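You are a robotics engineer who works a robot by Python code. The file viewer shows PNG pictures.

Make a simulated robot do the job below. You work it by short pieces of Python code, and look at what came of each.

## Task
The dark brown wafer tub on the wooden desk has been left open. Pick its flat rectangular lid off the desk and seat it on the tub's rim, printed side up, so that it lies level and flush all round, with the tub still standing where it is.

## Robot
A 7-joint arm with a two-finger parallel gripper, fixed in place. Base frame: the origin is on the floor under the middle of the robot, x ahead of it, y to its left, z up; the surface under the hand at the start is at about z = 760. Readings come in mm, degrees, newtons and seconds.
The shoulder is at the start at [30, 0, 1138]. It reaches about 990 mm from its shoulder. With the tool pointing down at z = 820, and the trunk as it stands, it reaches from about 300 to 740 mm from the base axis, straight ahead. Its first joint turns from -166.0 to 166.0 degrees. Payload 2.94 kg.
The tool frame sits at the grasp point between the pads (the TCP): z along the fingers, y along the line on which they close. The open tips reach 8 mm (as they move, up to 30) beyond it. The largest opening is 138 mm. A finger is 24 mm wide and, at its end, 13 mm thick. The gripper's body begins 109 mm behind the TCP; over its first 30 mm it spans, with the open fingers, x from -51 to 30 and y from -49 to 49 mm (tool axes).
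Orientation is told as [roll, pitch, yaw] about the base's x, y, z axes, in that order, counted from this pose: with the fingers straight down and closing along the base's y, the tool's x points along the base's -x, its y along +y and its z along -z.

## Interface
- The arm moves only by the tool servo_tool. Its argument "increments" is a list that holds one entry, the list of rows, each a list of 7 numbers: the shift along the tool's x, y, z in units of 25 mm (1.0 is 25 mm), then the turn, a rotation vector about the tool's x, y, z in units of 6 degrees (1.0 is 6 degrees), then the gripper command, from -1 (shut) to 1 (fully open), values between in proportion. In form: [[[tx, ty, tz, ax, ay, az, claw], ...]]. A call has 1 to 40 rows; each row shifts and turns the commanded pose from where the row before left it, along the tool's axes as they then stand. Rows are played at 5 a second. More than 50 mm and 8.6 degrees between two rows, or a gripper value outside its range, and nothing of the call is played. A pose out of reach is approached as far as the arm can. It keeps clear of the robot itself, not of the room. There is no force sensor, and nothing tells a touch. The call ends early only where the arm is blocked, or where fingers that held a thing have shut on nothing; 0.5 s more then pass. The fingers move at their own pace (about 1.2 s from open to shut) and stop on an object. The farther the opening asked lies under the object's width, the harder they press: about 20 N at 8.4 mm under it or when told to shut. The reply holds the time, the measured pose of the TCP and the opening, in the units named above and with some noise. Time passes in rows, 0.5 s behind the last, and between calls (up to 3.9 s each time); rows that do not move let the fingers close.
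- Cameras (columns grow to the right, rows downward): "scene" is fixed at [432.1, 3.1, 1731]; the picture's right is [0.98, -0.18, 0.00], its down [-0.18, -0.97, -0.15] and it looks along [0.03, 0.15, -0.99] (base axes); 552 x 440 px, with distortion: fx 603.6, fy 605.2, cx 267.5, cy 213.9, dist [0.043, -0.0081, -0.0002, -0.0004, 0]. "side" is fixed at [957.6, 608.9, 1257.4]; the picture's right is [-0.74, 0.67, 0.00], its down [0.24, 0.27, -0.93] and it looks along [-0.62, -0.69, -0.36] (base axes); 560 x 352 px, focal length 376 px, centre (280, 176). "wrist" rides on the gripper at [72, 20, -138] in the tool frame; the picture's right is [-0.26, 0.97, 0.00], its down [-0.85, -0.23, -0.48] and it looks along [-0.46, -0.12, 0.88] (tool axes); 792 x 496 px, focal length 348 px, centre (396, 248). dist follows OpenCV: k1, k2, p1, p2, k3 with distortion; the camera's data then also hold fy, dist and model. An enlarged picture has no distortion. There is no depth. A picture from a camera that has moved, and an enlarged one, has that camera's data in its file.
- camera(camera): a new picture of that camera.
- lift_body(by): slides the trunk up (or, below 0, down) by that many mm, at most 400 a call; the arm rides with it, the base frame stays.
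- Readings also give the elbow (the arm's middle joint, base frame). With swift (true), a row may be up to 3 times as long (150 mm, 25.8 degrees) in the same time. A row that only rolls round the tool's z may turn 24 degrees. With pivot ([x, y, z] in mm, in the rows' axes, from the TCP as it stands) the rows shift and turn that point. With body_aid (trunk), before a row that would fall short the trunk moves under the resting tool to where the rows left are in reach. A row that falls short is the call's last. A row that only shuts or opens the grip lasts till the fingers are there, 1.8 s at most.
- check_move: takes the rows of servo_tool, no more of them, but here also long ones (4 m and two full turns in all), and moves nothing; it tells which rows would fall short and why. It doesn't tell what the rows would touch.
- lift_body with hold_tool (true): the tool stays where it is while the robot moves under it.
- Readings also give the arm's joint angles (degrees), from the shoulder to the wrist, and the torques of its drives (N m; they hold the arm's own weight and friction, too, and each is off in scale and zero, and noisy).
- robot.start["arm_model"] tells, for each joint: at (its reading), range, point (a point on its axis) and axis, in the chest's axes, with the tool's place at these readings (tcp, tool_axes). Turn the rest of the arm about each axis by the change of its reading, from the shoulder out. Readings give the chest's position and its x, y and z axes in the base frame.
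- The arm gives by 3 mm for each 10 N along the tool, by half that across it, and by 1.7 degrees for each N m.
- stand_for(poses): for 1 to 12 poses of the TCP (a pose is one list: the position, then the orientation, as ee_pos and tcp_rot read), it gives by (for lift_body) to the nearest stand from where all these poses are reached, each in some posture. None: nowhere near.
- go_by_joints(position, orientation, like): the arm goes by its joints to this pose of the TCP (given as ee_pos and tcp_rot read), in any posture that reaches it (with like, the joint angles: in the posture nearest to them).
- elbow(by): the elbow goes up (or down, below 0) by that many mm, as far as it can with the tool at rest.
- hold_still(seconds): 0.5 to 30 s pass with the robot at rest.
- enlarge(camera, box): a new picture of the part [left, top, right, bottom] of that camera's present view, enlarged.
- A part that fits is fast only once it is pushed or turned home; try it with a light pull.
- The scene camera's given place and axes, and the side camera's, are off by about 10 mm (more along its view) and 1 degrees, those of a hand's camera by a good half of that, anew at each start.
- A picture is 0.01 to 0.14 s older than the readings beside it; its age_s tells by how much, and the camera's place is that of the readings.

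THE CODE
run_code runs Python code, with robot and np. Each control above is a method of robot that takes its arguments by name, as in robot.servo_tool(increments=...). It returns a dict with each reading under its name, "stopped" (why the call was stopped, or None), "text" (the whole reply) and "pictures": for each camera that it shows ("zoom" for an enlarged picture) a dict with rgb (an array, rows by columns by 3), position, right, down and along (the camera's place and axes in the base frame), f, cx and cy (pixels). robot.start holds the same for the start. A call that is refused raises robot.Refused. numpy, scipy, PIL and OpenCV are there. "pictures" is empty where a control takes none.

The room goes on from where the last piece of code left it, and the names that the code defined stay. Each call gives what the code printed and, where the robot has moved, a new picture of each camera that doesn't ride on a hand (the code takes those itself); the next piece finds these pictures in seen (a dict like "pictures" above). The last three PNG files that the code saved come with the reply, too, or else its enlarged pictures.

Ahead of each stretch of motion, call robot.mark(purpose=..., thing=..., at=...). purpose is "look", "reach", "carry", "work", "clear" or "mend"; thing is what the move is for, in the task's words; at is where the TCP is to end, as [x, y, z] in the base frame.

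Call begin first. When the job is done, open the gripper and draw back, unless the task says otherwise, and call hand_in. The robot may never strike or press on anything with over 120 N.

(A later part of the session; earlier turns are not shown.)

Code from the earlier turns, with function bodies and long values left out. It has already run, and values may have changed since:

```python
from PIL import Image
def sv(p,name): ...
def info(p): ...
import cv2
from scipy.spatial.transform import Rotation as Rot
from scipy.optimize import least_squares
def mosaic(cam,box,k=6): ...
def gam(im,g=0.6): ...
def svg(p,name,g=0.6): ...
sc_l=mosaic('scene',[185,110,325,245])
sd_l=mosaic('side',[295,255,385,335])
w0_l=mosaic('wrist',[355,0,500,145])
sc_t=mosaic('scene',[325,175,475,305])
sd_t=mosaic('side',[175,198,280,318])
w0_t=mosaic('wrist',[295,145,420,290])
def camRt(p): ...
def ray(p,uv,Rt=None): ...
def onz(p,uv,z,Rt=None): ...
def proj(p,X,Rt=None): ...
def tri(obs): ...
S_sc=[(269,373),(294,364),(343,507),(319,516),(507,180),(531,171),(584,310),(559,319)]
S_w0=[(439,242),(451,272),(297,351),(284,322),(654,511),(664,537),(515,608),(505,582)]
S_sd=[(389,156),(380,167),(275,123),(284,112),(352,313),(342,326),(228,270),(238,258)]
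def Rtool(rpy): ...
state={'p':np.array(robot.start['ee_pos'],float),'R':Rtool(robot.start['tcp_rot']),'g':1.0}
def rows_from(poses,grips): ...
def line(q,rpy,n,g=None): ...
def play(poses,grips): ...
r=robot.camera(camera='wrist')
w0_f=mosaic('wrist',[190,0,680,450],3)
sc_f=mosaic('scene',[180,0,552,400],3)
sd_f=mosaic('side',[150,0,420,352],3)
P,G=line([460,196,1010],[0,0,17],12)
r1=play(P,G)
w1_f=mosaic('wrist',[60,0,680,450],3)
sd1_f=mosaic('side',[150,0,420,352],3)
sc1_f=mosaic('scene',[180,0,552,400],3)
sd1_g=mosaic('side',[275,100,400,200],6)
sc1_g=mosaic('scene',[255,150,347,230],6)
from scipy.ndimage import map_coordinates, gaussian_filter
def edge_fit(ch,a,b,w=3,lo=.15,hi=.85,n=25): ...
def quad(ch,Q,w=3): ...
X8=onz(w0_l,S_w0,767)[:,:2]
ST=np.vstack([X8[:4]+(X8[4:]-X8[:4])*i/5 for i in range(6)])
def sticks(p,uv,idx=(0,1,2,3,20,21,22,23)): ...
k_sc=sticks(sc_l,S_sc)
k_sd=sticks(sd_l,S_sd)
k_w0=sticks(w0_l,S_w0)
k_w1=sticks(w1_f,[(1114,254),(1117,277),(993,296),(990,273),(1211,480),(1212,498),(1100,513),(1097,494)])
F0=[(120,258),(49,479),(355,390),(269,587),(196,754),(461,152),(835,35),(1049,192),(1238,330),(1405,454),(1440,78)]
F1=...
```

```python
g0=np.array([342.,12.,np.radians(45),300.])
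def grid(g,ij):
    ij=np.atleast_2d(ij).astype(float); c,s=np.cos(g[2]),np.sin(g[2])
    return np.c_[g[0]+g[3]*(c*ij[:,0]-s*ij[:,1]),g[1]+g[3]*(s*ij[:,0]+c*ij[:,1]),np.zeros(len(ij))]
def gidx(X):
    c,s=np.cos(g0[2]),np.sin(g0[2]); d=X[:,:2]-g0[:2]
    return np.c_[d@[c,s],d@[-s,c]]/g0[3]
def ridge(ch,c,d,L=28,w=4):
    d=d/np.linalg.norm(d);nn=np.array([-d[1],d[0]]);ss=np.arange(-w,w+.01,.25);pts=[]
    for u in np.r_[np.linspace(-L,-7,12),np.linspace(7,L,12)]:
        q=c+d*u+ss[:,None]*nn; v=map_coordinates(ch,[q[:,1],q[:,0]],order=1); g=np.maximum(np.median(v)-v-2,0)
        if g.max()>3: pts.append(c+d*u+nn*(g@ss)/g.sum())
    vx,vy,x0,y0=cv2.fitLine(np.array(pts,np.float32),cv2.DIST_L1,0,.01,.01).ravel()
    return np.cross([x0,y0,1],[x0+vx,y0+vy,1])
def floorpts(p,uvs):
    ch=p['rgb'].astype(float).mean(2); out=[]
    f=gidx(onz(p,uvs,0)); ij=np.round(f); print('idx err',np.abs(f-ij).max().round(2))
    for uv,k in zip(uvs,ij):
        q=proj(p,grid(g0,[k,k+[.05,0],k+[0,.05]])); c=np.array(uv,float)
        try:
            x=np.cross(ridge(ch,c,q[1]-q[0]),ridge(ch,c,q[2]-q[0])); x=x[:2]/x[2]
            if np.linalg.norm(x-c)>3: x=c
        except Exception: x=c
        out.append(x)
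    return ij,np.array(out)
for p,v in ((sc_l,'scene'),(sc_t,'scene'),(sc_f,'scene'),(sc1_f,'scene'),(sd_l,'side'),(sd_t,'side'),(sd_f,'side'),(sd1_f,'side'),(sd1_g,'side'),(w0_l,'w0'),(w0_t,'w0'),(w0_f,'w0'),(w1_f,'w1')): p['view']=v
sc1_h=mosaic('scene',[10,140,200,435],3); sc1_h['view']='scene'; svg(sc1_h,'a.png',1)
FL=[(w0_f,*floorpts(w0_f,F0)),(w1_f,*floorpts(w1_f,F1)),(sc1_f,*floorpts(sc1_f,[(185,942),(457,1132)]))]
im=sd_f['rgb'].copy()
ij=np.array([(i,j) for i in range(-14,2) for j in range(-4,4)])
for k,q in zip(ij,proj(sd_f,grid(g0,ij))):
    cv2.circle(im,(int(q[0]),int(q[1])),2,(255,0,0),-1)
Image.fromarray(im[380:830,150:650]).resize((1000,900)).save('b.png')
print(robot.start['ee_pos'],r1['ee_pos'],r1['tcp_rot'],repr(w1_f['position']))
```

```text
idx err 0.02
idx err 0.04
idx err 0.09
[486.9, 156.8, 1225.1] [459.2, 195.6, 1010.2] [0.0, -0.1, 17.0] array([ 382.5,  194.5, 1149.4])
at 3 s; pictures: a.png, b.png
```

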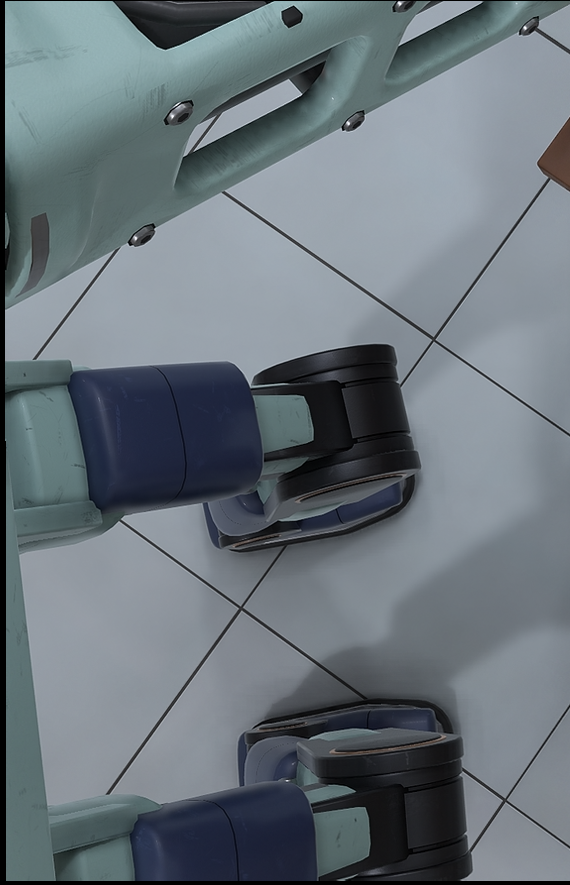

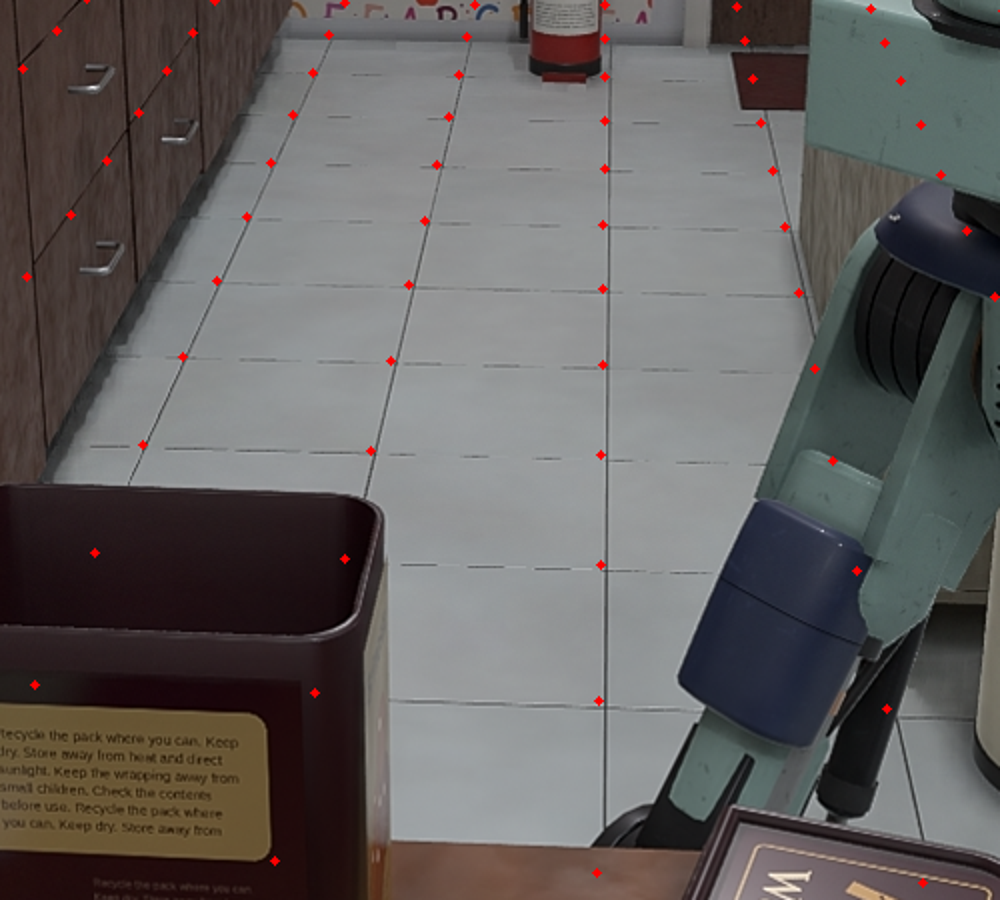

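```python
FL.append((sc1_h,*floorpts(sc1_h,[(434,338),(241,608),(506,801)])))
FL.append((sd_f,*floorpts(sd_f,np.array([(606,706),(607,569),(608,460),(375,455),(144,447),(609,292),(412,287),(221,282),(439,166),(610,170)])/2+[149.75,379.75])))
VIEW={'scene':camRt(sc_l),'side':camRt(sd_l),'w0':camRt(w0_l),'w1':camRt(w1_f)}
TOOL={'w0':(Rtool(robot.start['tcp_rot']),np.array(robot.start['ee_pos'])),'w1':(Rtool(r1['tcp_rot']),np.array(r1['ee_pos']))}
for v in TOOL: print(TOOL[v][0].T@(VIEW[v][1]-TOOL[v][1]), Rot.from_matrix(TOOL[v][0].T@VIEW[v][0]).as_rotvec(degrees=True))
Rm=Rot.from_matrix([TOOL[v][0].T@VIEW[v][0] for v in TOOL]).mean().as_matrix(); tm=np.mean([TOOL[v][0].T@(VIEW[v][1]-TOOL[v][1]) for v in TOOL],0)
def tool_of(v):
    R=VIEW[v][0]@Rm.T; return R,VIEW[v][1]-R@tm
STK=[(sc_l,k_sc),(sd_l,k_sd),(w0_l,k_w0),(w1_f,k_w1)]
def dot(p,uv,w=9):
    x,y=int(uv[0]),int(uv[1]); im=p['rgb'][y-w:y+w+1,x-w:x+w+1,2].astype(float); g=np.maximum(im-(im.max()+np.percentile(im,20))/2,0)
    yy,xx=np.mgrid[-w:w+1,-w:w+1]; return (x+(g*xx).sum()/g.sum(),y+(g*yy).sum()/g.sum())
PTS={'labTL':[(w0_t,(377,223)),(w1_f,(610,831))],'labTR':[(w0_t,(630,362)),(w1_f,(793,969)),(sd_t,(514,229))],
 'labBL':[(w0_t,(423,61)),(w1_f,(731,623))],'labBR':[(w0_t,(622,176)),(w1_f,(853,727)),(sd_t,(520,633))],
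 'd1':[(w0_t,dot(w0_t,(495,218),12)),(w1_f,dot(w1_f,(729,802)))],'d2':[(w0_t,dot(w0_t,(466,161),12)),(w1_f,dot(w1_f,(727,735)))],'d3':[(w0_t,dot(w0_t,(534,186),12)),(w1_f,dot(w1_f,(778,756)))],
 'paper':[(w0_f,(695,814)),(w1_f,(860,1086)),(sc1_f,(907,567))],
 'desk':[(sc_l,(24,508)),(sd_l,(461,93))]}
TP={'Lp':[(w1_f,'w1',(526,757)),(sd1_g,'w1',(162,425))],'Lm':[(w1_f,'w1',(590,873)),(sd1_g,'w1',(129,446))],'Rp':[(w1_f,'w1',(1385,543))],'Rm':[(w1_f,'w1',(1397,684)),(sd1_g,'w1',(553,540))]}
SG={'Lp':(1,-1),'Lm':(-1,-1),'Rp':(1,1),'Rm':(-1,1)}
def pert(Rt,d): return Rot.from_rotvec(d[3:],degrees=True).as_matrix()@Rt[0],Rt[1]+d[:3]
PAR={'scene':np.zeros(6),'side':np.zeros(6),'mount':np.zeros(6),'w0':np.zeros(6),'w1':np.zeros(6),'grid':g0.copy(),'st':ST.ravel().copy(),'stz':np.array([767.]),'tip':np.array([11.,7.5])}
for n,o in PTS.items(): PAR['p_'+n]=tri(o)
def toolRt(P,v): return pert(tool_of(v),P[v])
def cams(P):
    C={v:pert(VIEW[v],P[v]) for v in ('scene','side')}; R2,t2=pert((Rm,tm),P['mount'])
    for v in VIEW:
        if v[0]=='w': R,t=toolRt(P,v); C[v]=(R@R2,t+R@t2)
    return C
EXTRA=[]
def resid(P):
    C=cams(P); o={}
    o['prior']=np.r_[P['scene']/[8,8,12,.7,.7,.7],P['side']/[10,10,10,.7,.7,.7],P['mount']/[4,4,4,.5,.5,.5],(P['tip']-[11,7.5])/[1,1]]
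    o['pose']=np.concatenate([P[v]/[.25,.25,.25,.05,.05,.05] for v in VIEW if v[0]=='w'])
    o['floor']=np.concatenate([(proj(p,grid(P['grid'],ij),C[p['view']])-uv).ravel()/.6 for p,ij,uv in FL])
    X=np.c_[P['st'].reshape(-1,2),np.full(24,P['stz'][0])]
    o['st']=np.concatenate([(proj(p,X,C[p['view']])-k).ravel()/.8 for p,k in STK])
    o['pts']=np.concatenate([(proj(p,P['p_'+n],C[p['view']])[0]-uv)/1.2 for n,ob in PTS.items() for p,uv in ob])
    l=[]
    for n,ob in TP.items():
        x=np.array([SG[n][0]*P['tip'][0],SG[n][1]*69,P['tip'][1]])
        for p,v,uv in ob:
            R,t=toolRt(P,v); l.append((proj(p,R@x+t,C[p['view']])[0]-uv)/4)
    o['tips']=np.concatenate(l)
    for f in EXTRA: o.update(f(P,C))
    return o
def solve(show=()):
    ks=list(PAR); sz=np.cumsum([0]+[len(PAR[k]) for k in ks])
    un=lambda x:{k:x[sz[i]:sz[i+1]] for i,k in enumerate(ks)}
    s=least_squares(lambda x:np.concatenate(list(resid(un(x)).values())),np.concatenate([PAR[k] for k in ks]),loss='soft_l1',f_scale=1.5,x_scale='jac',max_nfev=40)
    PAR.update(un(s.x)); sd=un(np.sqrt(np.diag(np.linalg.pinv(s.jac.T@s.jac))))
    print({k:(round(float(np.sqrt((v**2).mean())),2),round(float(np.abs(v).max()),1)) for k,v in resid(PAR).items()})
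    for k in ks:
        if k!='st' and (not show or k in show): print(k,PAR[k],'+-',sd[k])
solve(); C=cams(PAR); print(resid(PAR)['tips']*4)
def rect(p,c,yaw,z,hw=100,hh=75,s=5,Rt=None):
    a=np.radians(yaw); u,v=np.meshgrid((np.arange(2*hw*s)-hw*s)/s,-(np.arange(2*hh*s)-hh*s)/s)
    X=np.c_[c[0]+u.ravel()*np.cos(a)-v.ravel()*np.sin(a),c[1]+u.ravel()*np.sin(a)+v.ravel()*np.cos(a),np.full(u.size,z)]
    q=proj(p,X,Rt or C[p['view']]).astype(np.float32)
    return cv2.remap(p['rgb'],q[:,0].reshape(u.shape),q[:,1].reshape(u.shape),cv2.INTER_CUBIC)
s_=PAR['st'].reshape(6,4,2).mean(1); lyaw=np.degrees(np.arctan2(*(s_[5]-s_[0])[::-1])); print(lyaw)
Image.fromarray(gam(rect(w1_f,(450,215),lyaw,PAR['stz'][0]))).save('a.png')
Image.fromarray(gam(rect(sc_l,(450,215),lyaw,PAR['stz'][0]))).save('b.png')
Image.fromarray(gam(rect(sd_l,(450,215),lyaw,PAR['stz'][0]))).save('c.png')
```

```text
idx err 0.07
idx err 0.04
[  74.4   19.6 -139.5] [-19.9  -25.98 102.76]
[  73.43   21.37 -139.33] [-19.9  -26.27 102.88]
{'prior': (0.67, 1.7), 'pose': (0.87, 1.9), 'floor': (0.65, 5.0), 'st': (0.12, 0.4), 'pts': (0.56, 2.2), 'tips': (0.32, 0.6)}
scene [ -2.33  -1.6  -18.21   0.94   0.3   -0.1 ] +- [1.05 1.22 1.82 0.06 0.06 0.21]
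side [ 0.39 -2.15  0.52  0.1   0.21  0.02] +- [2.15 2.06 1.3  0.05 0.06 0.21]
mount [-1.49  6.8  -1.27 -0.31 -0.27 -0.18] +- [0.46 0.44 1.08 0.05 0.07 0.2 ]
w0 [-0.03  0.47  0.03 -0.04 -0.03 -0.01] +- [0.22 0.37 0.23 0.04 0.04 0.04]
w1 [ 0.03 -0.46 -0.03  0.02  0.04  0.01] +- [0.22 0.37 0.23 0.04 0.04 0.04]
grid [346.86  27.18   0.78 302.69] +- [1.4  0.99 0.   0.28]
stz [776.6] +- [1.17]
tip [11.73  7.45] +- [0.33 0.93]
p_labTL [542.7   99.42 913.14] +- [0.75 0.66 1.51]
p_labTR [589.65 145.68 913.22] +- [0.63 0.67 1.12]
p_labBL [542.44  99.27 766.02] +- [1.02 0.8  2.9 ]
p_labBR [589.84 145.36 763.86] +- [0.74 0.72 1.29]
p_d1 [562.29 119.09 865.95] +- [0.86 0.68 1.83]
p_d2 [554.95 111.94 834.89] +- [0.9  0.71 2.1 ]
p_d3 [569.39 125.98 822.88] +- [0.96 0.71 2.21]
p_paper [798.67 139.66 763.07] +- [1.44 1.36 1.85]
p_desk [333.47 218.93 758.32] +- [0.66 0.78 1.3 ]
[ 1.09  2.49  0.96  0.48  1.41  0.41 -1.1   1.4  -0.91  0.5   1.   -0.75 -2.3  -1.01]
29.365196293650474
at 3 s; pictures: a.png, b.png, c.png
```

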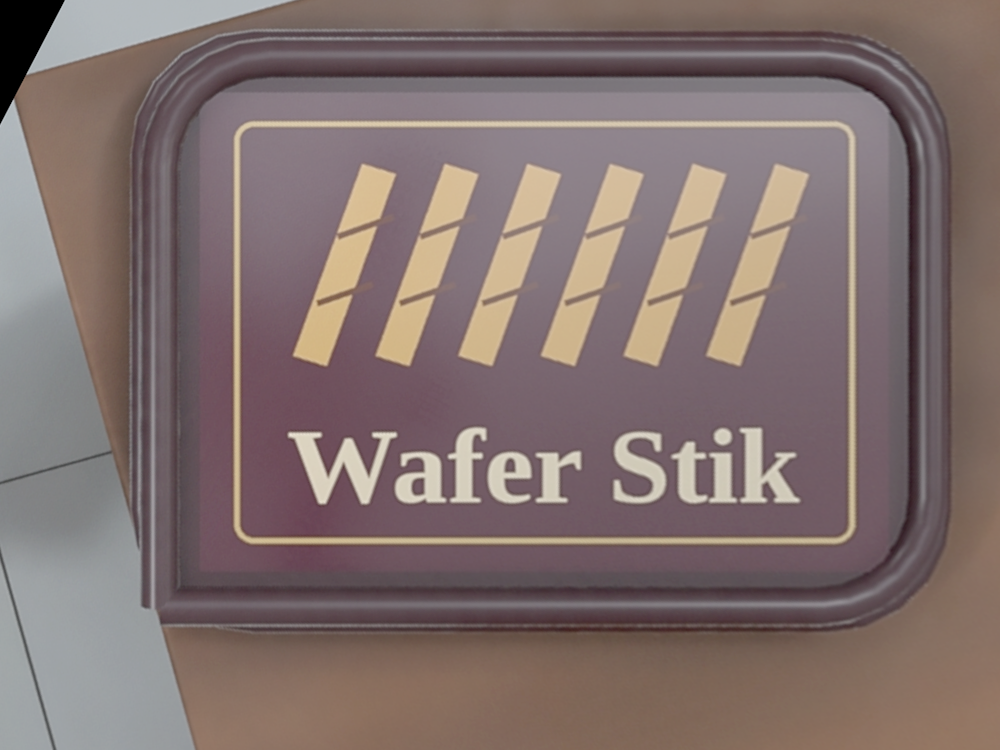

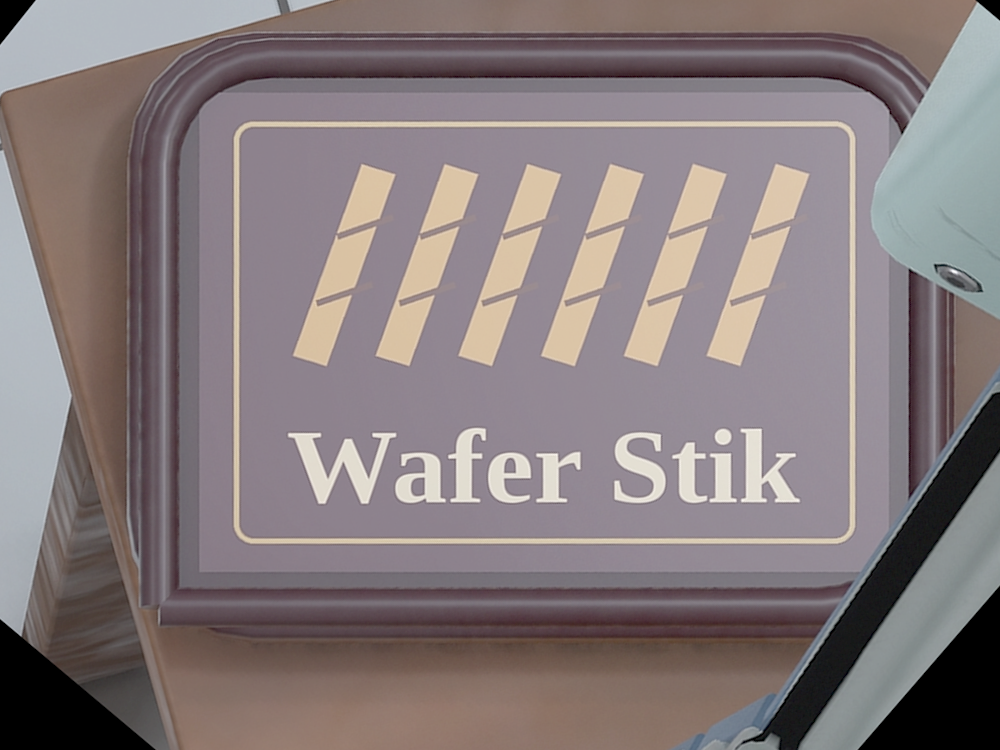

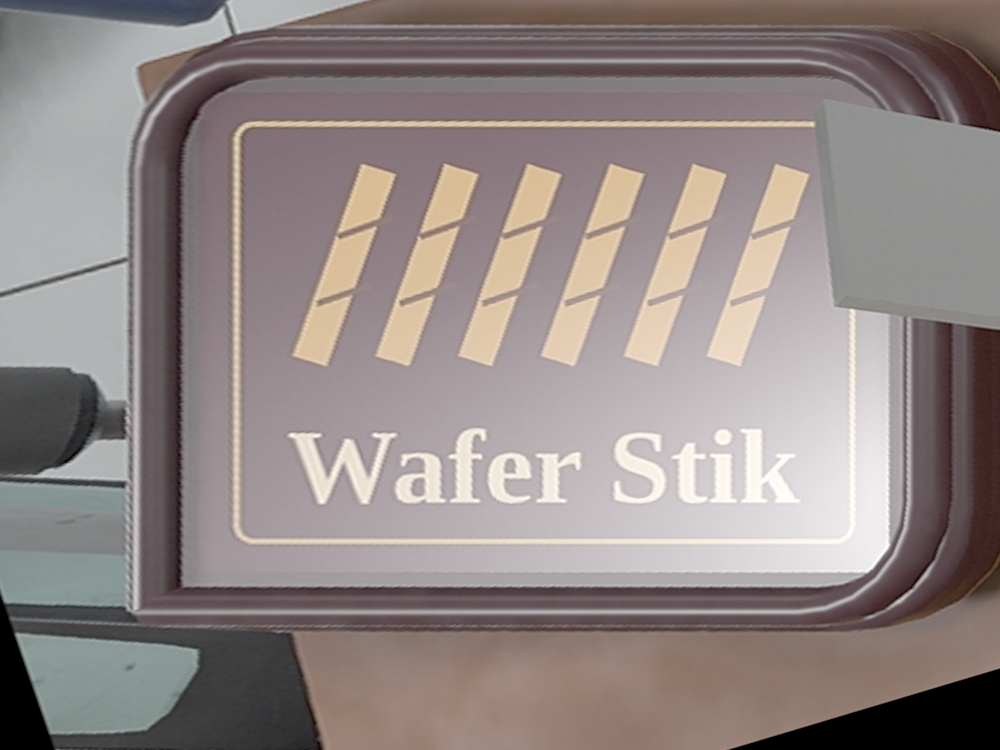

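```python
def R2(a): a=np.radians(a); return np.array([[np.cos(a),-np.sin(a)],[np.sin(a),np.cos(a)]])
lc=np.array([450,215])+R2(lyaw)@[8.9,8.5]
LOFF=R2(-lyaw)@(lc-s_.mean(0)); print('centre from sticks',LOFF)
def tool_of(v): return TOOL[v]
solve(); C=cams(PAR)
def lidpose():
    s_=PAR['st'].reshape(6,4,2).mean(1); y=np.degrees(np.arctan2(*(s_[5]-s_[0])[::-1])); return s_.mean(0)+R2(y)@LOFF,y,PAR['stz'][0]
print(lidpose(), tm+PAR['mount'][:3])
```

```text
centre from sticks [ -1.21 -13.58]
{'prior': (0.68, 1.6), 'pose': (0.89, 1.6), 'floor': (0.64, 4.9), 'st': (0.12, 0.4), 'pts': (0.56, 2.3), 'tips': (0.3, 0.6)}
scene [ -0.51  -1.36 -18.32   0.9    0.38   0.14] +- [1.1  1.18 1.82 0.06 0.06 0.21]
side [-1.51 -0.75  0.29  0.1   0.22  0.24] +- [2.17 2.09 1.3  0.05 0.06 0.21]
mount [-1.82  6.4  -1.36 -0.3  -0.17 -0.4 ] +- [0.45 0.45 1.08 0.05 0.07 0.21]
w0 [-0.32 -0.    0.    0.02  0.04  0.08] +- [0.31 0.2  0.23 0.04 0.04 0.06]
w1 [ 0.32  0.    0.01 -0.01 -0.05 -0.07] +- [0.31 0.2  0.23 0.04 0.04 0.06]
grid [346.12  25.67   0.79 302.62] +- [1.44 0.92 0.   0.28]
stz [776.58] +- [1.18]
tip [11.71  7.38] +- [0.33 0.94]
p_labTL [543.02  99.37 913.08] +- [0.77 0.58 1.51]
p_labTR [589.69 145.85 913.23] +- [0.65 0.61 1.12]
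p_labBL [542.55  99.12 765.93] +- [1.03 0.74 2.9 ]
p_labBR [589.73 145.41 763.81] +- [0.77 0.66 1.3 ]
p_d1 [562.47 119.09 865.84] +- [0.87 0.61 1.84]
p_d2 [555.12 111.89 834.79] +- [0.92 0.64 2.11]
p_d3 [569.49 125.98 822.73] +- [0.97 0.65 2.22]
p_paper [798.5  140.57 762.68] +- [1.46 1.35 1.87]
p_desk [333.12 217.97 758.32] +- [0.71 0.72 1.31]
(array([453.2 , 226.27]), np.float64(29.588792573189203), np.float64(776.5783713860578)) [  72.1    26.89 -140.77]
at 3 s; pictures: none, as the robot has not moved
```

```python
robot.mark(purpose='reach',thing='flat rectangular lid',at=[453.3,226.4,777])
P,G=line([453.6,226.5,815],[0,0,29.5],12)
r2=play(P,G)
def addview(v,r,p): TOOL[v]=(Rtool(r['tcp_rot']),np.array(r['ee_pos'],float)); VIEW[v]=camRt(p); PAR[v]=np.zeros(6); p['view']=v
w2_f=mosaic('wrist',[60,0,740,450],3); addview('w2',r2,w2_f)
sd2=mosaic('side',[275,215,405,335],6); sd2['view']='side'
svg(w2_f,'a.png',0.7); svg(sd2,'b.png',0.7)
```

```text
clock: 5.6
ee_pos: [453.6, 226.8, 815.4]
tcp_rot: [-0.3, 0.0, 29.4]
gripper_width: 137.9
joint angles: [-17.4, 45.0, 13.8, 105.9, -19.5, 31.4, 14.8]
joint torques: [-0.83, -18.91, 1.06, -4.68, 0.09, -0.2, 0.05]
elbow: [296.4, 89.8, 1370.7]
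joints allow a turn about the tool's z of: [220.0, -220.0]
trunk travel left (down, up): [-359.0, 95.0]
chest position: [0.6, -0.1, 1138.0]
chest axes: [[1.0, 0.0, 0.0], [0.0, 1.0, -0.0001], [0.0, 0.0001, 1.0]]
at 6 s; pictures: scene, side, b.png
```

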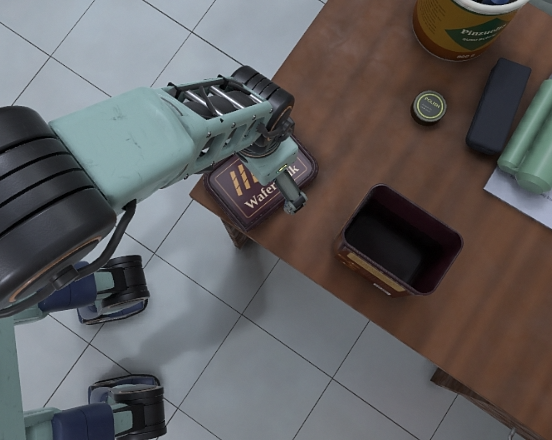

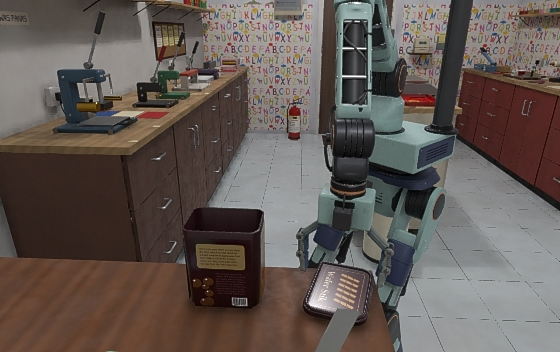

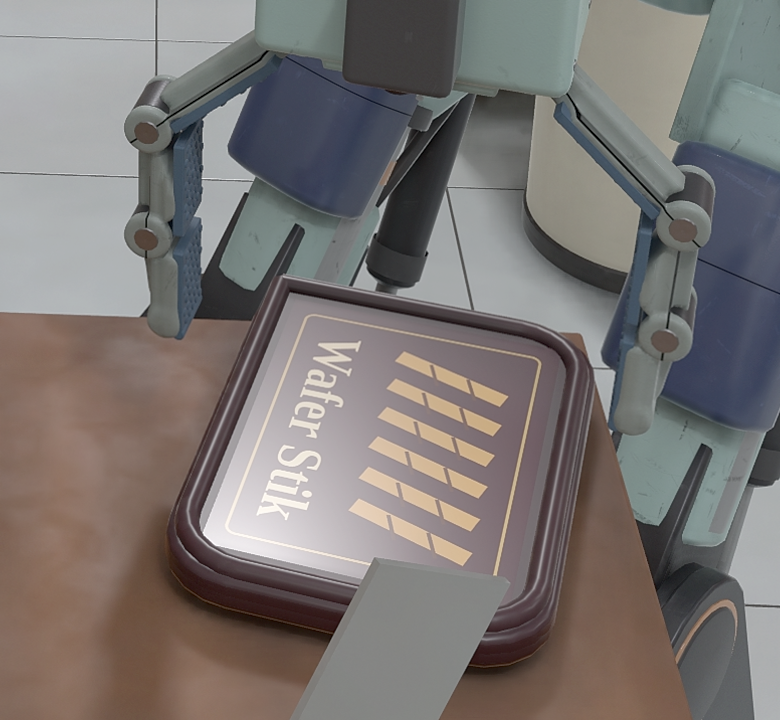

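```python
def sticks_auto(p,X=None,w=8):
    C=cams(PAR)
    if X is None: X=np.c_[PAR['st'].reshape(-1,2),np.full(24,PAR['stz'][0])]
    q=proj(p,X,C[p['view']])
    ch=gaussian_filter(p['rgb'][...,0].astype(float)-p['rgb'][...,2]*0.6,.6)
    k=np.vstack([quad(ch,quad(ch,q[4*i:4*i+4],w),3) for i in range(6)]); print('shift',(k-q).mean(0),np.abs(k-q).max()); return k
k_w2=sticks_auto(w2_f); STK.append((w2_f,k_w2))
solve(); C=cams(PAR); print(lidpose(), tm+PAR['mount'][:3])
Image.fromarray(gam(w2_f['rgb'],.7)).resize((1360,900),Image.LANCZOS).save('a.png')
# finger joint places (tool frame) from the side pictures, on the plane x=-15
def intool(p,v,uv,x=-15):
    R,t=toolRt(PAR,v); o,d=ray(p,uv,C[p['view']]); o=R.T@(o-t); d=d@R
    return o+d*((x-o[0])/d[:,0])[:,None]
print(intool(sd1_g,'w1',[(89,205),(90,331),(627,292),(608,429)]))
print(intool(sd2,'w2',[(146,132),(146,239),(682,230),(664,342)]))
print(intool(sd1_g,'w1',[(125,180),(215,103),(600,250),(503,128)],-11))
```

```text
shift [3.94 7.46] 9.611283026974377
{'prior': (0.67, 1.7), 'pose': (1.28, 3.7), 'floor': (0.63, 4.9), 'st': (0.12, 0.4), 'pts': (0.56, 2.2), 'tips': (0.31, 0.6)}
scene [ -1.57  -1.36 -18.26   0.93   0.31  -0.04] +- [0.98 1.07 1.68 0.05 0.05 0.2 ]
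side [ 0.46 -1.64  0.5   0.1   0.21  0.07] +- [1.82 1.88 1.28 0.05 0.06 0.2 ]
mount [-1.54  6.8  -1.31 -0.31 -0.25 -0.21] +- [0.43 0.42 1.03 0.05 0.06 0.2 ]
w0 [-0.17  0.08  0.01  0.04  0.03  0.09] +- [0.26 0.22 0.23 0.04 0.04 0.05]
w1 [ 0.92  0.31  0.04 -0.02 -0.06 -0.06] +- [0.24 0.23 0.21 0.04 0.05 0.05]
grid [347.32  27.03   0.79 302.68] +- [1.26 0.89 0.   0.27]
stz [776.61] +- [1.04]
tip [11.73  7.45] +- [0.33 0.93]
p_labTL [543.19  99.6  913.24] +- [0.74 0.58 1.51]
p_labTR [590.14 145.88 913.23] +- [0.55 0.59 1.09]
p_labBL [542.93  99.42 766.09] +- [0.99 0.73 2.9 ]
p_labBR [590.31 145.54 763.85] +- [0.65 0.65 1.18]
p_d1 [562.77 119.27 866.03] +- [0.84 0.61 1.83]
p_d2 [555.44 112.12 834.97] +- [0.88 0.64 2.1 ]
p_d3 [569.87 126.16 822.94] +- [0.94 0.64 2.21]
p_paper [799.09 140.04 763.11] +- [1.37 1.29 1.84]
p_desk [333.89 218.89 758.34] +- [0.59 0.69 1.18]
w2 [-0.22 -0.6  -0.04 -0.01  0.01 -0.02] +- [0.28 0.29 0.24 0.05 0.05 0.04]
(array([453.99, 226.85]), np.float64(29.42119034632076), np.float64(776.6084809749344)) [  72.38   27.29 -140.72]
[[-15.   -82.6  -69.9 ]
 [-15.   -81.54 -29.77]
 [-15.    84.36 -69.51]
 [-15.    83.1  -29.91]]
[[-15.   -83.38 -70.14]
 [-15.   -82.23 -30.2 ]
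 [-15.    83.44 -69.7 ]
 [-15.    82.55 -29.51]]
[[ -11.    -72.48  -78.23]
 [ -11.    -43.09 -105.25]
 [ -11.     74.7   -78.78]
 [ -11.     44.64 -108.66]]
at 6 s; pictures: a.png
```

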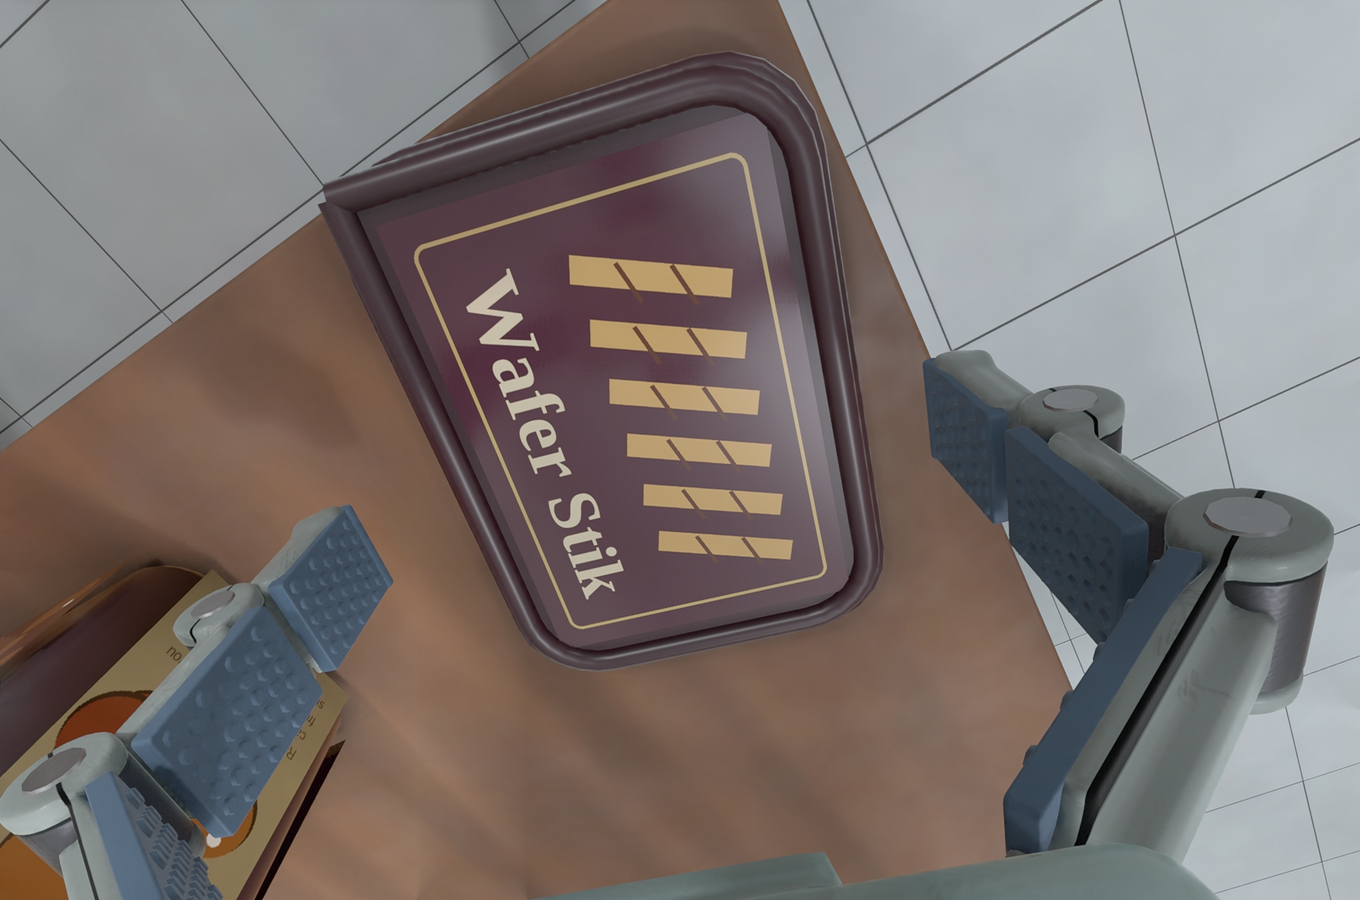

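```python
robot.mark(purpose='reach',thing='flat rectangular lid',at=[454,226.9,778.3])
P,G=line([454,226.9,778.3],[0,0,29.45],6)
gg=lambda w:w/138*2-1
P+= [P[-1]]*4; G+=[1.0,gg(128),gg(118),gg(108)]
r3=play(P,G)
w3_f=mosaic('wrist',[60,0,740,450],3); addview('w3',r3,w3_f)
sd3=mosaic('side',[275,215,405,335],6); sd3['view']='side'
def sm(p,name,g=.7,s=2/3): Image.fromarray(gam(p['rgb'],g)).resize((int(p['rgb'].shape[1]*s),int(p['rgb'].shape[0]*s)),Image.LANCZOS).save(name)
sm(w3_f,'a.png'); svg(sd3,'b.png',0.7)
```

```text
clock: 8.3
ee_pos: [453.5, 226.5, 779.3]
tcp_rot: [-0.5, -0.1, 29.2]
gripper_width: 121.9
joint angles: [-19.1, 49.6, 11.8, 104.7, -20.6, 27.8, 16.0]
joint torques: [-0.81, -18.38, 1.19, -4.33, 0.27, -0.34, -0.08]
elbow: [304.7, 101.6, 1344.9]
joints allow a turn about the tool's z of: [220.0, -220.0]
trunk travel left (down, up): [-359.0, 95.0]
chest position: [0.4, -0.2, 1138.1]
chest axes: [[1.0, 0.0, 0.0002], [0.0, 1.0, 0.0001], [-0.0002, -0.0001, 1.0]]
at 8 s; pictures: scene, side, a.png, b.png
```

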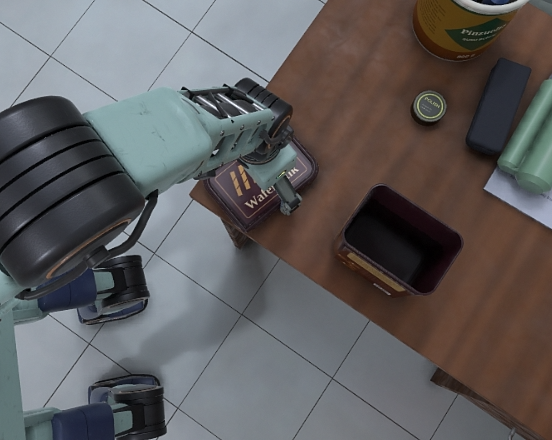

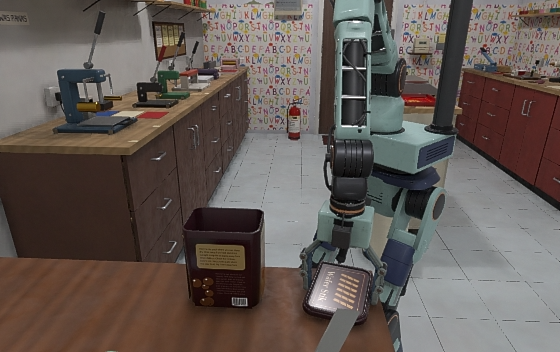

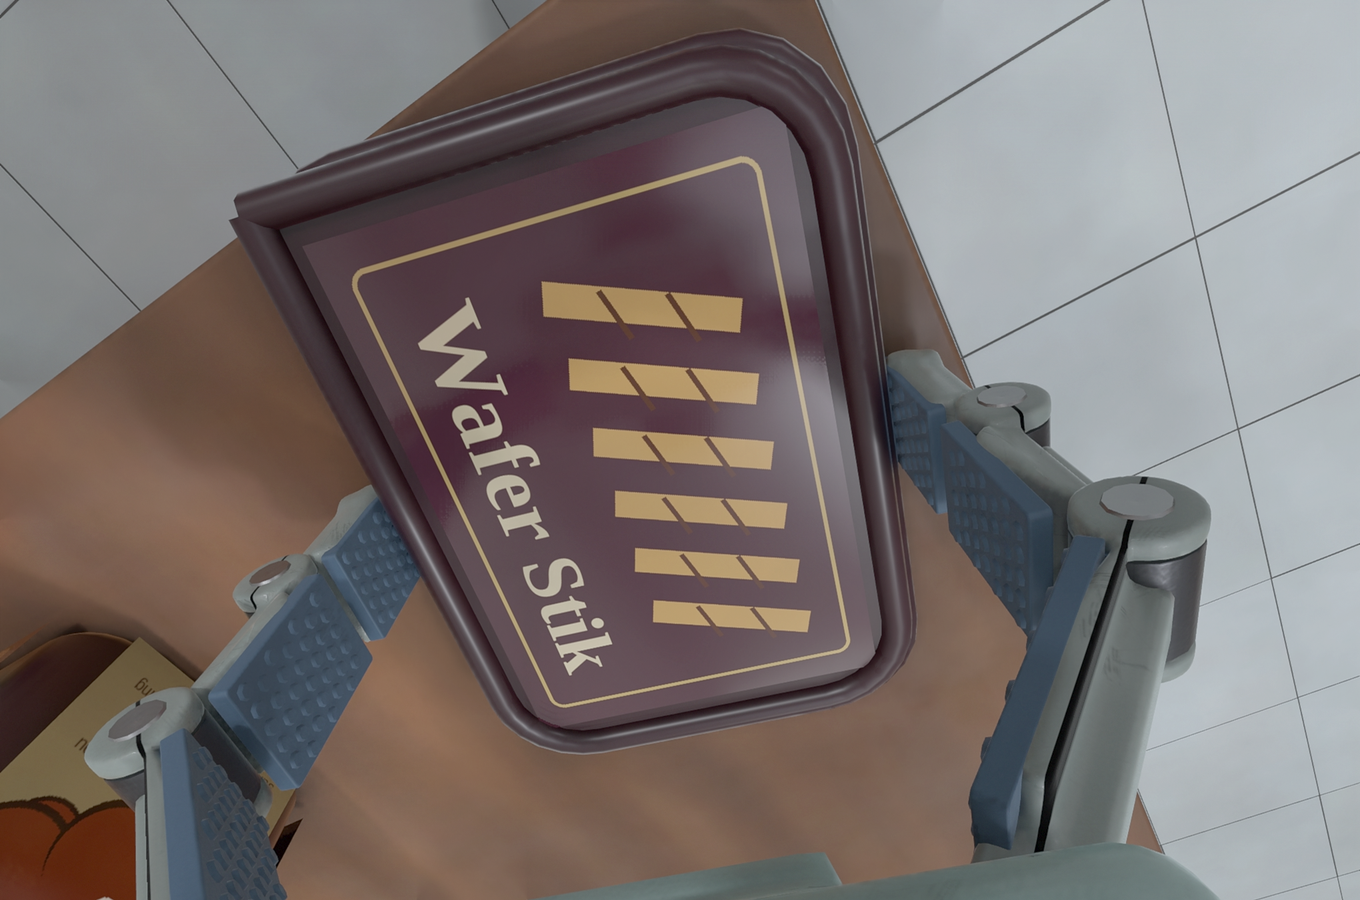

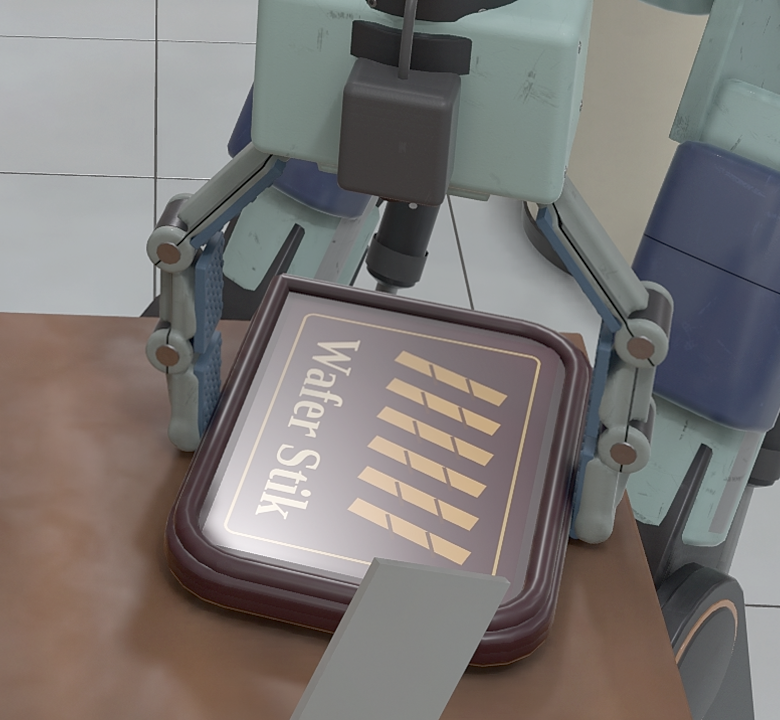

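```python
lc,lyaw,lz=lidpose()
LM=np.c_[(PAR['st'].reshape(-1,2)-lc)@R2(lyaw),np.zeros(24)]
def lid_fit(obs,x0):
    C=cams(PAR)
    f=lambda x:np.concatenate([(proj(p,LM@Rot.from_euler('xyz',x[3:],degrees=True).as_matrix().T+x[:3],C[p['view']])-k).ravel() for p,k in obs])
    s=least_squares(f,x0,loss='soft_l1'); return s.x,np.sqrt((s.fun**2).mean())
k_w3=sticks_auto(w3_f)
x3,e=lid_fit([(w3_f,k_w3)],np.r_[lc,lz,0,0,lyaw]); print(x3,e)
def lid_in_tool(x,v):
    R,t=toolRt(PAR,v); return R.T@Rot.from_euler('xyz',x[3:],degrees=True).as_matrix(),R.T@(x[:3]-t)
RL,tL=lid_in_tool(x3,'w3'); print(tL,Rot.from_matrix(np.diag([-1.,1,-1])@RL).as_euler('xyz',degrees=True))
ims=[gam(rect(p,(617,66),-45.4,927,hw=95,hh=70,s=4)) for p in (sc_t,w0_t,sd_t,w1_f)]
Image.fromarray(np.vstack([np.hstack(ims[:2]),np.hstack(ims[2:])])).save('a.png')
```

```text
shift [-3.84 -5.62] 6.804075289812772
[453.46 226.1  776.01  -0.11  -0.1   29.24] 0.049090633197308275
[ 0.24 -0.3   3.29] [0.39 0.   0.04]
at 8 s; pictures: a.png
```

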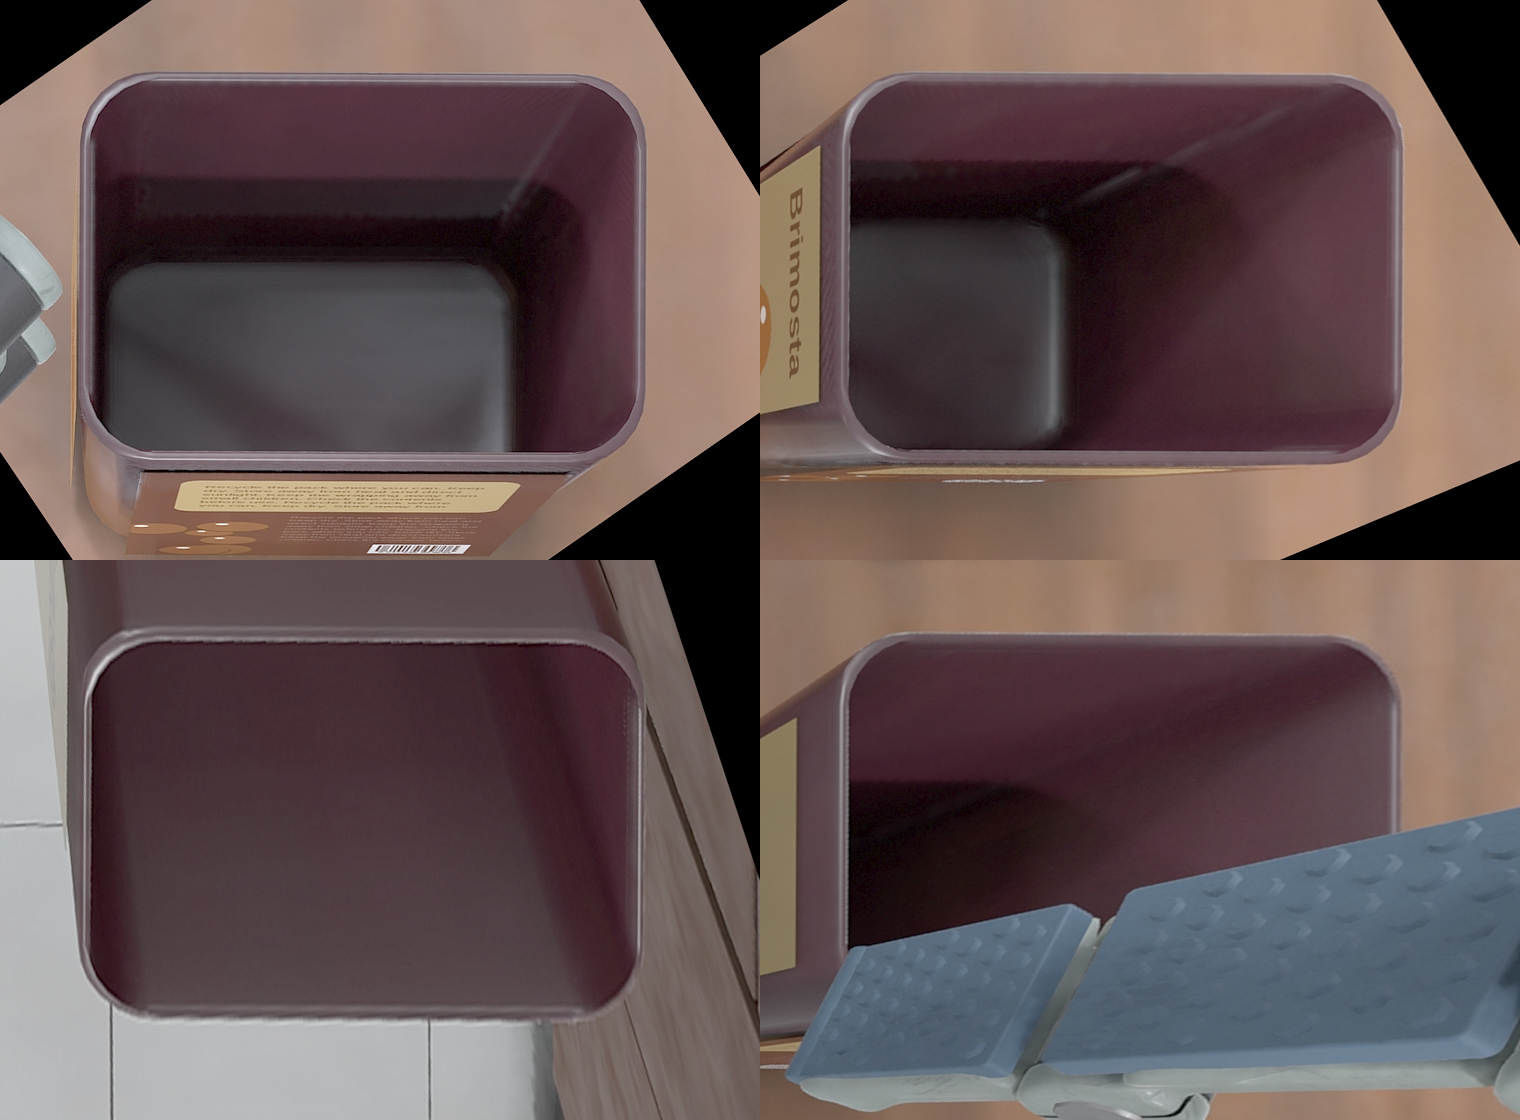

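```python
def tubpt(uv,z=927,c=(616.2,71.2),yaw=-45.8): return np.c_[np.array(uv,float)@R2(yaw).T+c,np.full(len(uv),z)]
# silhouette edges: (picture, side, outer?)
E=[(sc_t,'+y',1),(sc_t,'+x',1),(sc_t,'-y',0),(sc_t,'-x',0),(w0_t,'+y',1),(w0_t,'+x',1),(w0_t,'-y',0),(w0_t,'-x',0),(sd_t,'+y',0),(sd_t,'-y',1),(sd_t,'-x',0),(w1_f,'+y',1),(w1_f,'-x',0)]
RIM=[]
for p,sd_,outer in E:
    sg=1 if sd_[0]=='+' else -1
    uv=[(sg*(70.5-2.7*(1-outer)),t) for t in (-22,28)] if sd_[1]=='x' else [(t,sg*(48.6-2.7*(1-outer))) for t in (-45,42)]
    a,b=proj(p,tubpt(uv),C[p['view']]); L=edge_fit(gaussian_filter(gam(p['rgb'])[...,1].astype(float),.7),a,b,w=4,lo=0,hi=1,n=40)
    L=L/np.hypot(*L[:2]); ab=np.array([q-(L[:2]@q+L[2])*L[:2] for q in (a,b)]); RIM.append((p,sd_,outer,ab))
PAR['rim']=np.array([616.2,71.2,926,-45.8,69.2,47.3,1.4])
def rimres(P,C):
    x,y,z,yaw,a,b,rr=P['rim']; Rz=Rot.from_euler('z',yaw,degrees=True).as_matrix(); out=[(rr-1.4)/.3]
    for p,sd_,outer,ab in RIM:
        o,d=ray(p,ab,C[p['view']]); o=Rz.T@(o-[x,y,z]); d=d@Rz; ax=0 if sd_[1]=='x' else 1; sg=1 if sd_[0]=='+' else -1
        hit=o[ax]-o[2]*d[:,ax]/d[:,2]; cs=np.abs(d[:,2])/np.hypot(d[:,ax],d[:,2])
        out+=list(((sg*hit-(a,b)[ax])*cs-(rr if outer else -rr))/.2)
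    return {'rim':np.array(out)}
EXTRA[:]=[rimres]
solve(show=('rim','mount','stz')); C=cams(PAR)
lc,lyaw,lz=lidpose(); LM=np.c_[(PAR['st'].reshape(-1,2)-lc)@R2(lyaw),np.zeros(24)]
x3,e=lid_fit([(w3_f,k_w3)],x3); RL,tL=lid_in_tool(x3,'w3')
rim=PAR['rim']; Rg=Rot.from_euler('z',rim[3],degrees=True).as_matrix()@RL.T; pg=np.array([rim[0],rim[1],960])-Rg@tL
print(pg,Rot.from_matrix(Rg@np.diag([-1.,1,-1])).as_euler('xyz',degrees=True))
ss=lambda u:(lambda v:v*v*(3-2*v))(np.clip(u,0,1))
n=24; p0=state['p']; rv=Rot.from_matrix(Rg@state['R'].T).as_rotvec(); P=[]
for u in np.arange(1,n+1)/n:
    q=p0+(pg-p0)*ss((u-.3)/.67); q[2]=p0[2]+(992-p0[2])*ss(u/.6)+(pg[2]-992)*ss((u-.62)/.38)
    P.append((q,Rot.from_rotvec(rv*ss((u-.1)/.85)).as_matrix()@state['R']))
pts=np.array([(x,y,20) for x in np.linspace(-84,84,15) for y in np.linspace(-62,62,11)]+[(x,y,16) for x in (-15,15) for y in (-88,88)])
for q,Q in P:
    W=pts@Q.T+q; l=(W[:,:2]-rim[:2])@R2(rim[3]); d=np.linalg.norm(np.maximum(np.c_[np.abs(l)-[72,50],W[:,2]-928],0),axis=1).min(); print(q,round(d))
G=[state['g']]*n
print(robot.check_move(increments=[rows_from(P,G)])['text'])
```

```text
{'prior': (0.68, 1.7), 'pose': (1.1, 3.7), 'floor': (0.63, 4.9), 'st': (0.14, 0.4), 'pts': (0.58, 2.0), 'tips': (0.29, 0.5), 'rim': (0.36, 0.8)}
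mount [-1.55  6.83 -1.28 -0.3  -0.24 -0.21] +- [0.42 0.42 1.01 0.05 0.06 0.2 ]
stz [776.65] +- [1.01]
rim [615.91  71.42 925.24 -45.72  69.12  47.3    1.65] +- [0.69 0.63 1.05 0.21 0.11 0.09 0.29]
[616.33  71.41 963.25] [ -0.4   -0.01 -45.75]
[454.   226.9  781.25] 63
[454.   226.9  789.52] 63
[454.   226.9  802.26] 63
[454.   226.9  818.61] 64
[454.  226.9 837.7] 64
[454.   226.9  858.68] 64
[454.  226.9 880.7] 61
[455.17 225.78 902.89] 56
[459.65 221.49 924.38] 47
[467.05 214.4  944.34] 34
[476.91 204.95 961.89] 23
[488.76 193.61 976.17] 28
[502.12 180.8  986.33] 38
[516.54 167.   991.51] 43
[531.53 152.64 991.99] 44
[546.64 138.16 990.81] 43
[561.39 124.03 988.06] 40
[575.32 110.7  984.21] 36
[587.95  98.59 979.7 ] 31
[598.83  88.18 974.99] 27
[607.47  79.9  970.53] 22
[613.41  74.21 966.79] 18
[616.19  71.55 964.21] 16
[616.33  71.41 963.25] 15
every row is in reach
at 8 s; pictures: scene, side
```

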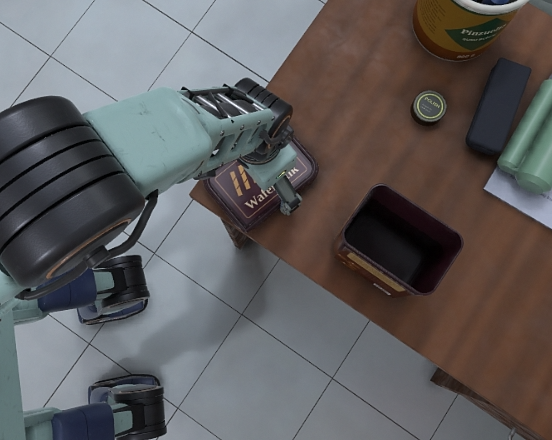

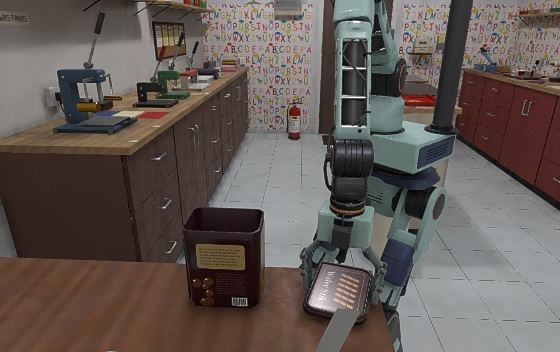

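```python
robot.mark(purpose='carry',thing='flat rectangular lid',at=[616.3,71.4,935])
r4=play(P,G)
w4_f=mosaic('wrist',[60,0,740,450],3); addview('w4',r4,w4_f)
sd4=mosaic('side',[160,150,295,320],6); sd4['view']='side'
sc4=mosaic('scene',[320,165,490,315],6); sc4['view']='scene'
sm(w4_f,'a.png'); svg(sd4,'b.png',0.7); svg(sc4,'c.png',0.7)
```

```text
clock: 13.5
ee_pos: [615.6, 72.1, 963.9]
tcp_rot: [-0.2, 0.0, -45.5]
gripper_width: 121.9
joint angles: [-6.9, 42.9, 0.3, 76.7, -0.4, 60.6, 52.7]
joint torques: [-0.6, -21.66, -0.1, -8.06, 0.29, -0.06, -0.03]
elbow: [299.7, 34.8, 1378.8]
joints allow a turn about the tool's z of: [150.0, -260.0]
trunk travel left (down, up): [-359.0, 95.0]
chest position: [0.7, -0.1, 1137.5]
chest axes: [[1.0, 0.0, -0.0001], [0.0, 1.0, 0.0], [0.0001, 0.0, 1.0]]
at 14 s; pictures: scene, side, a.png, b.png, c.png
```

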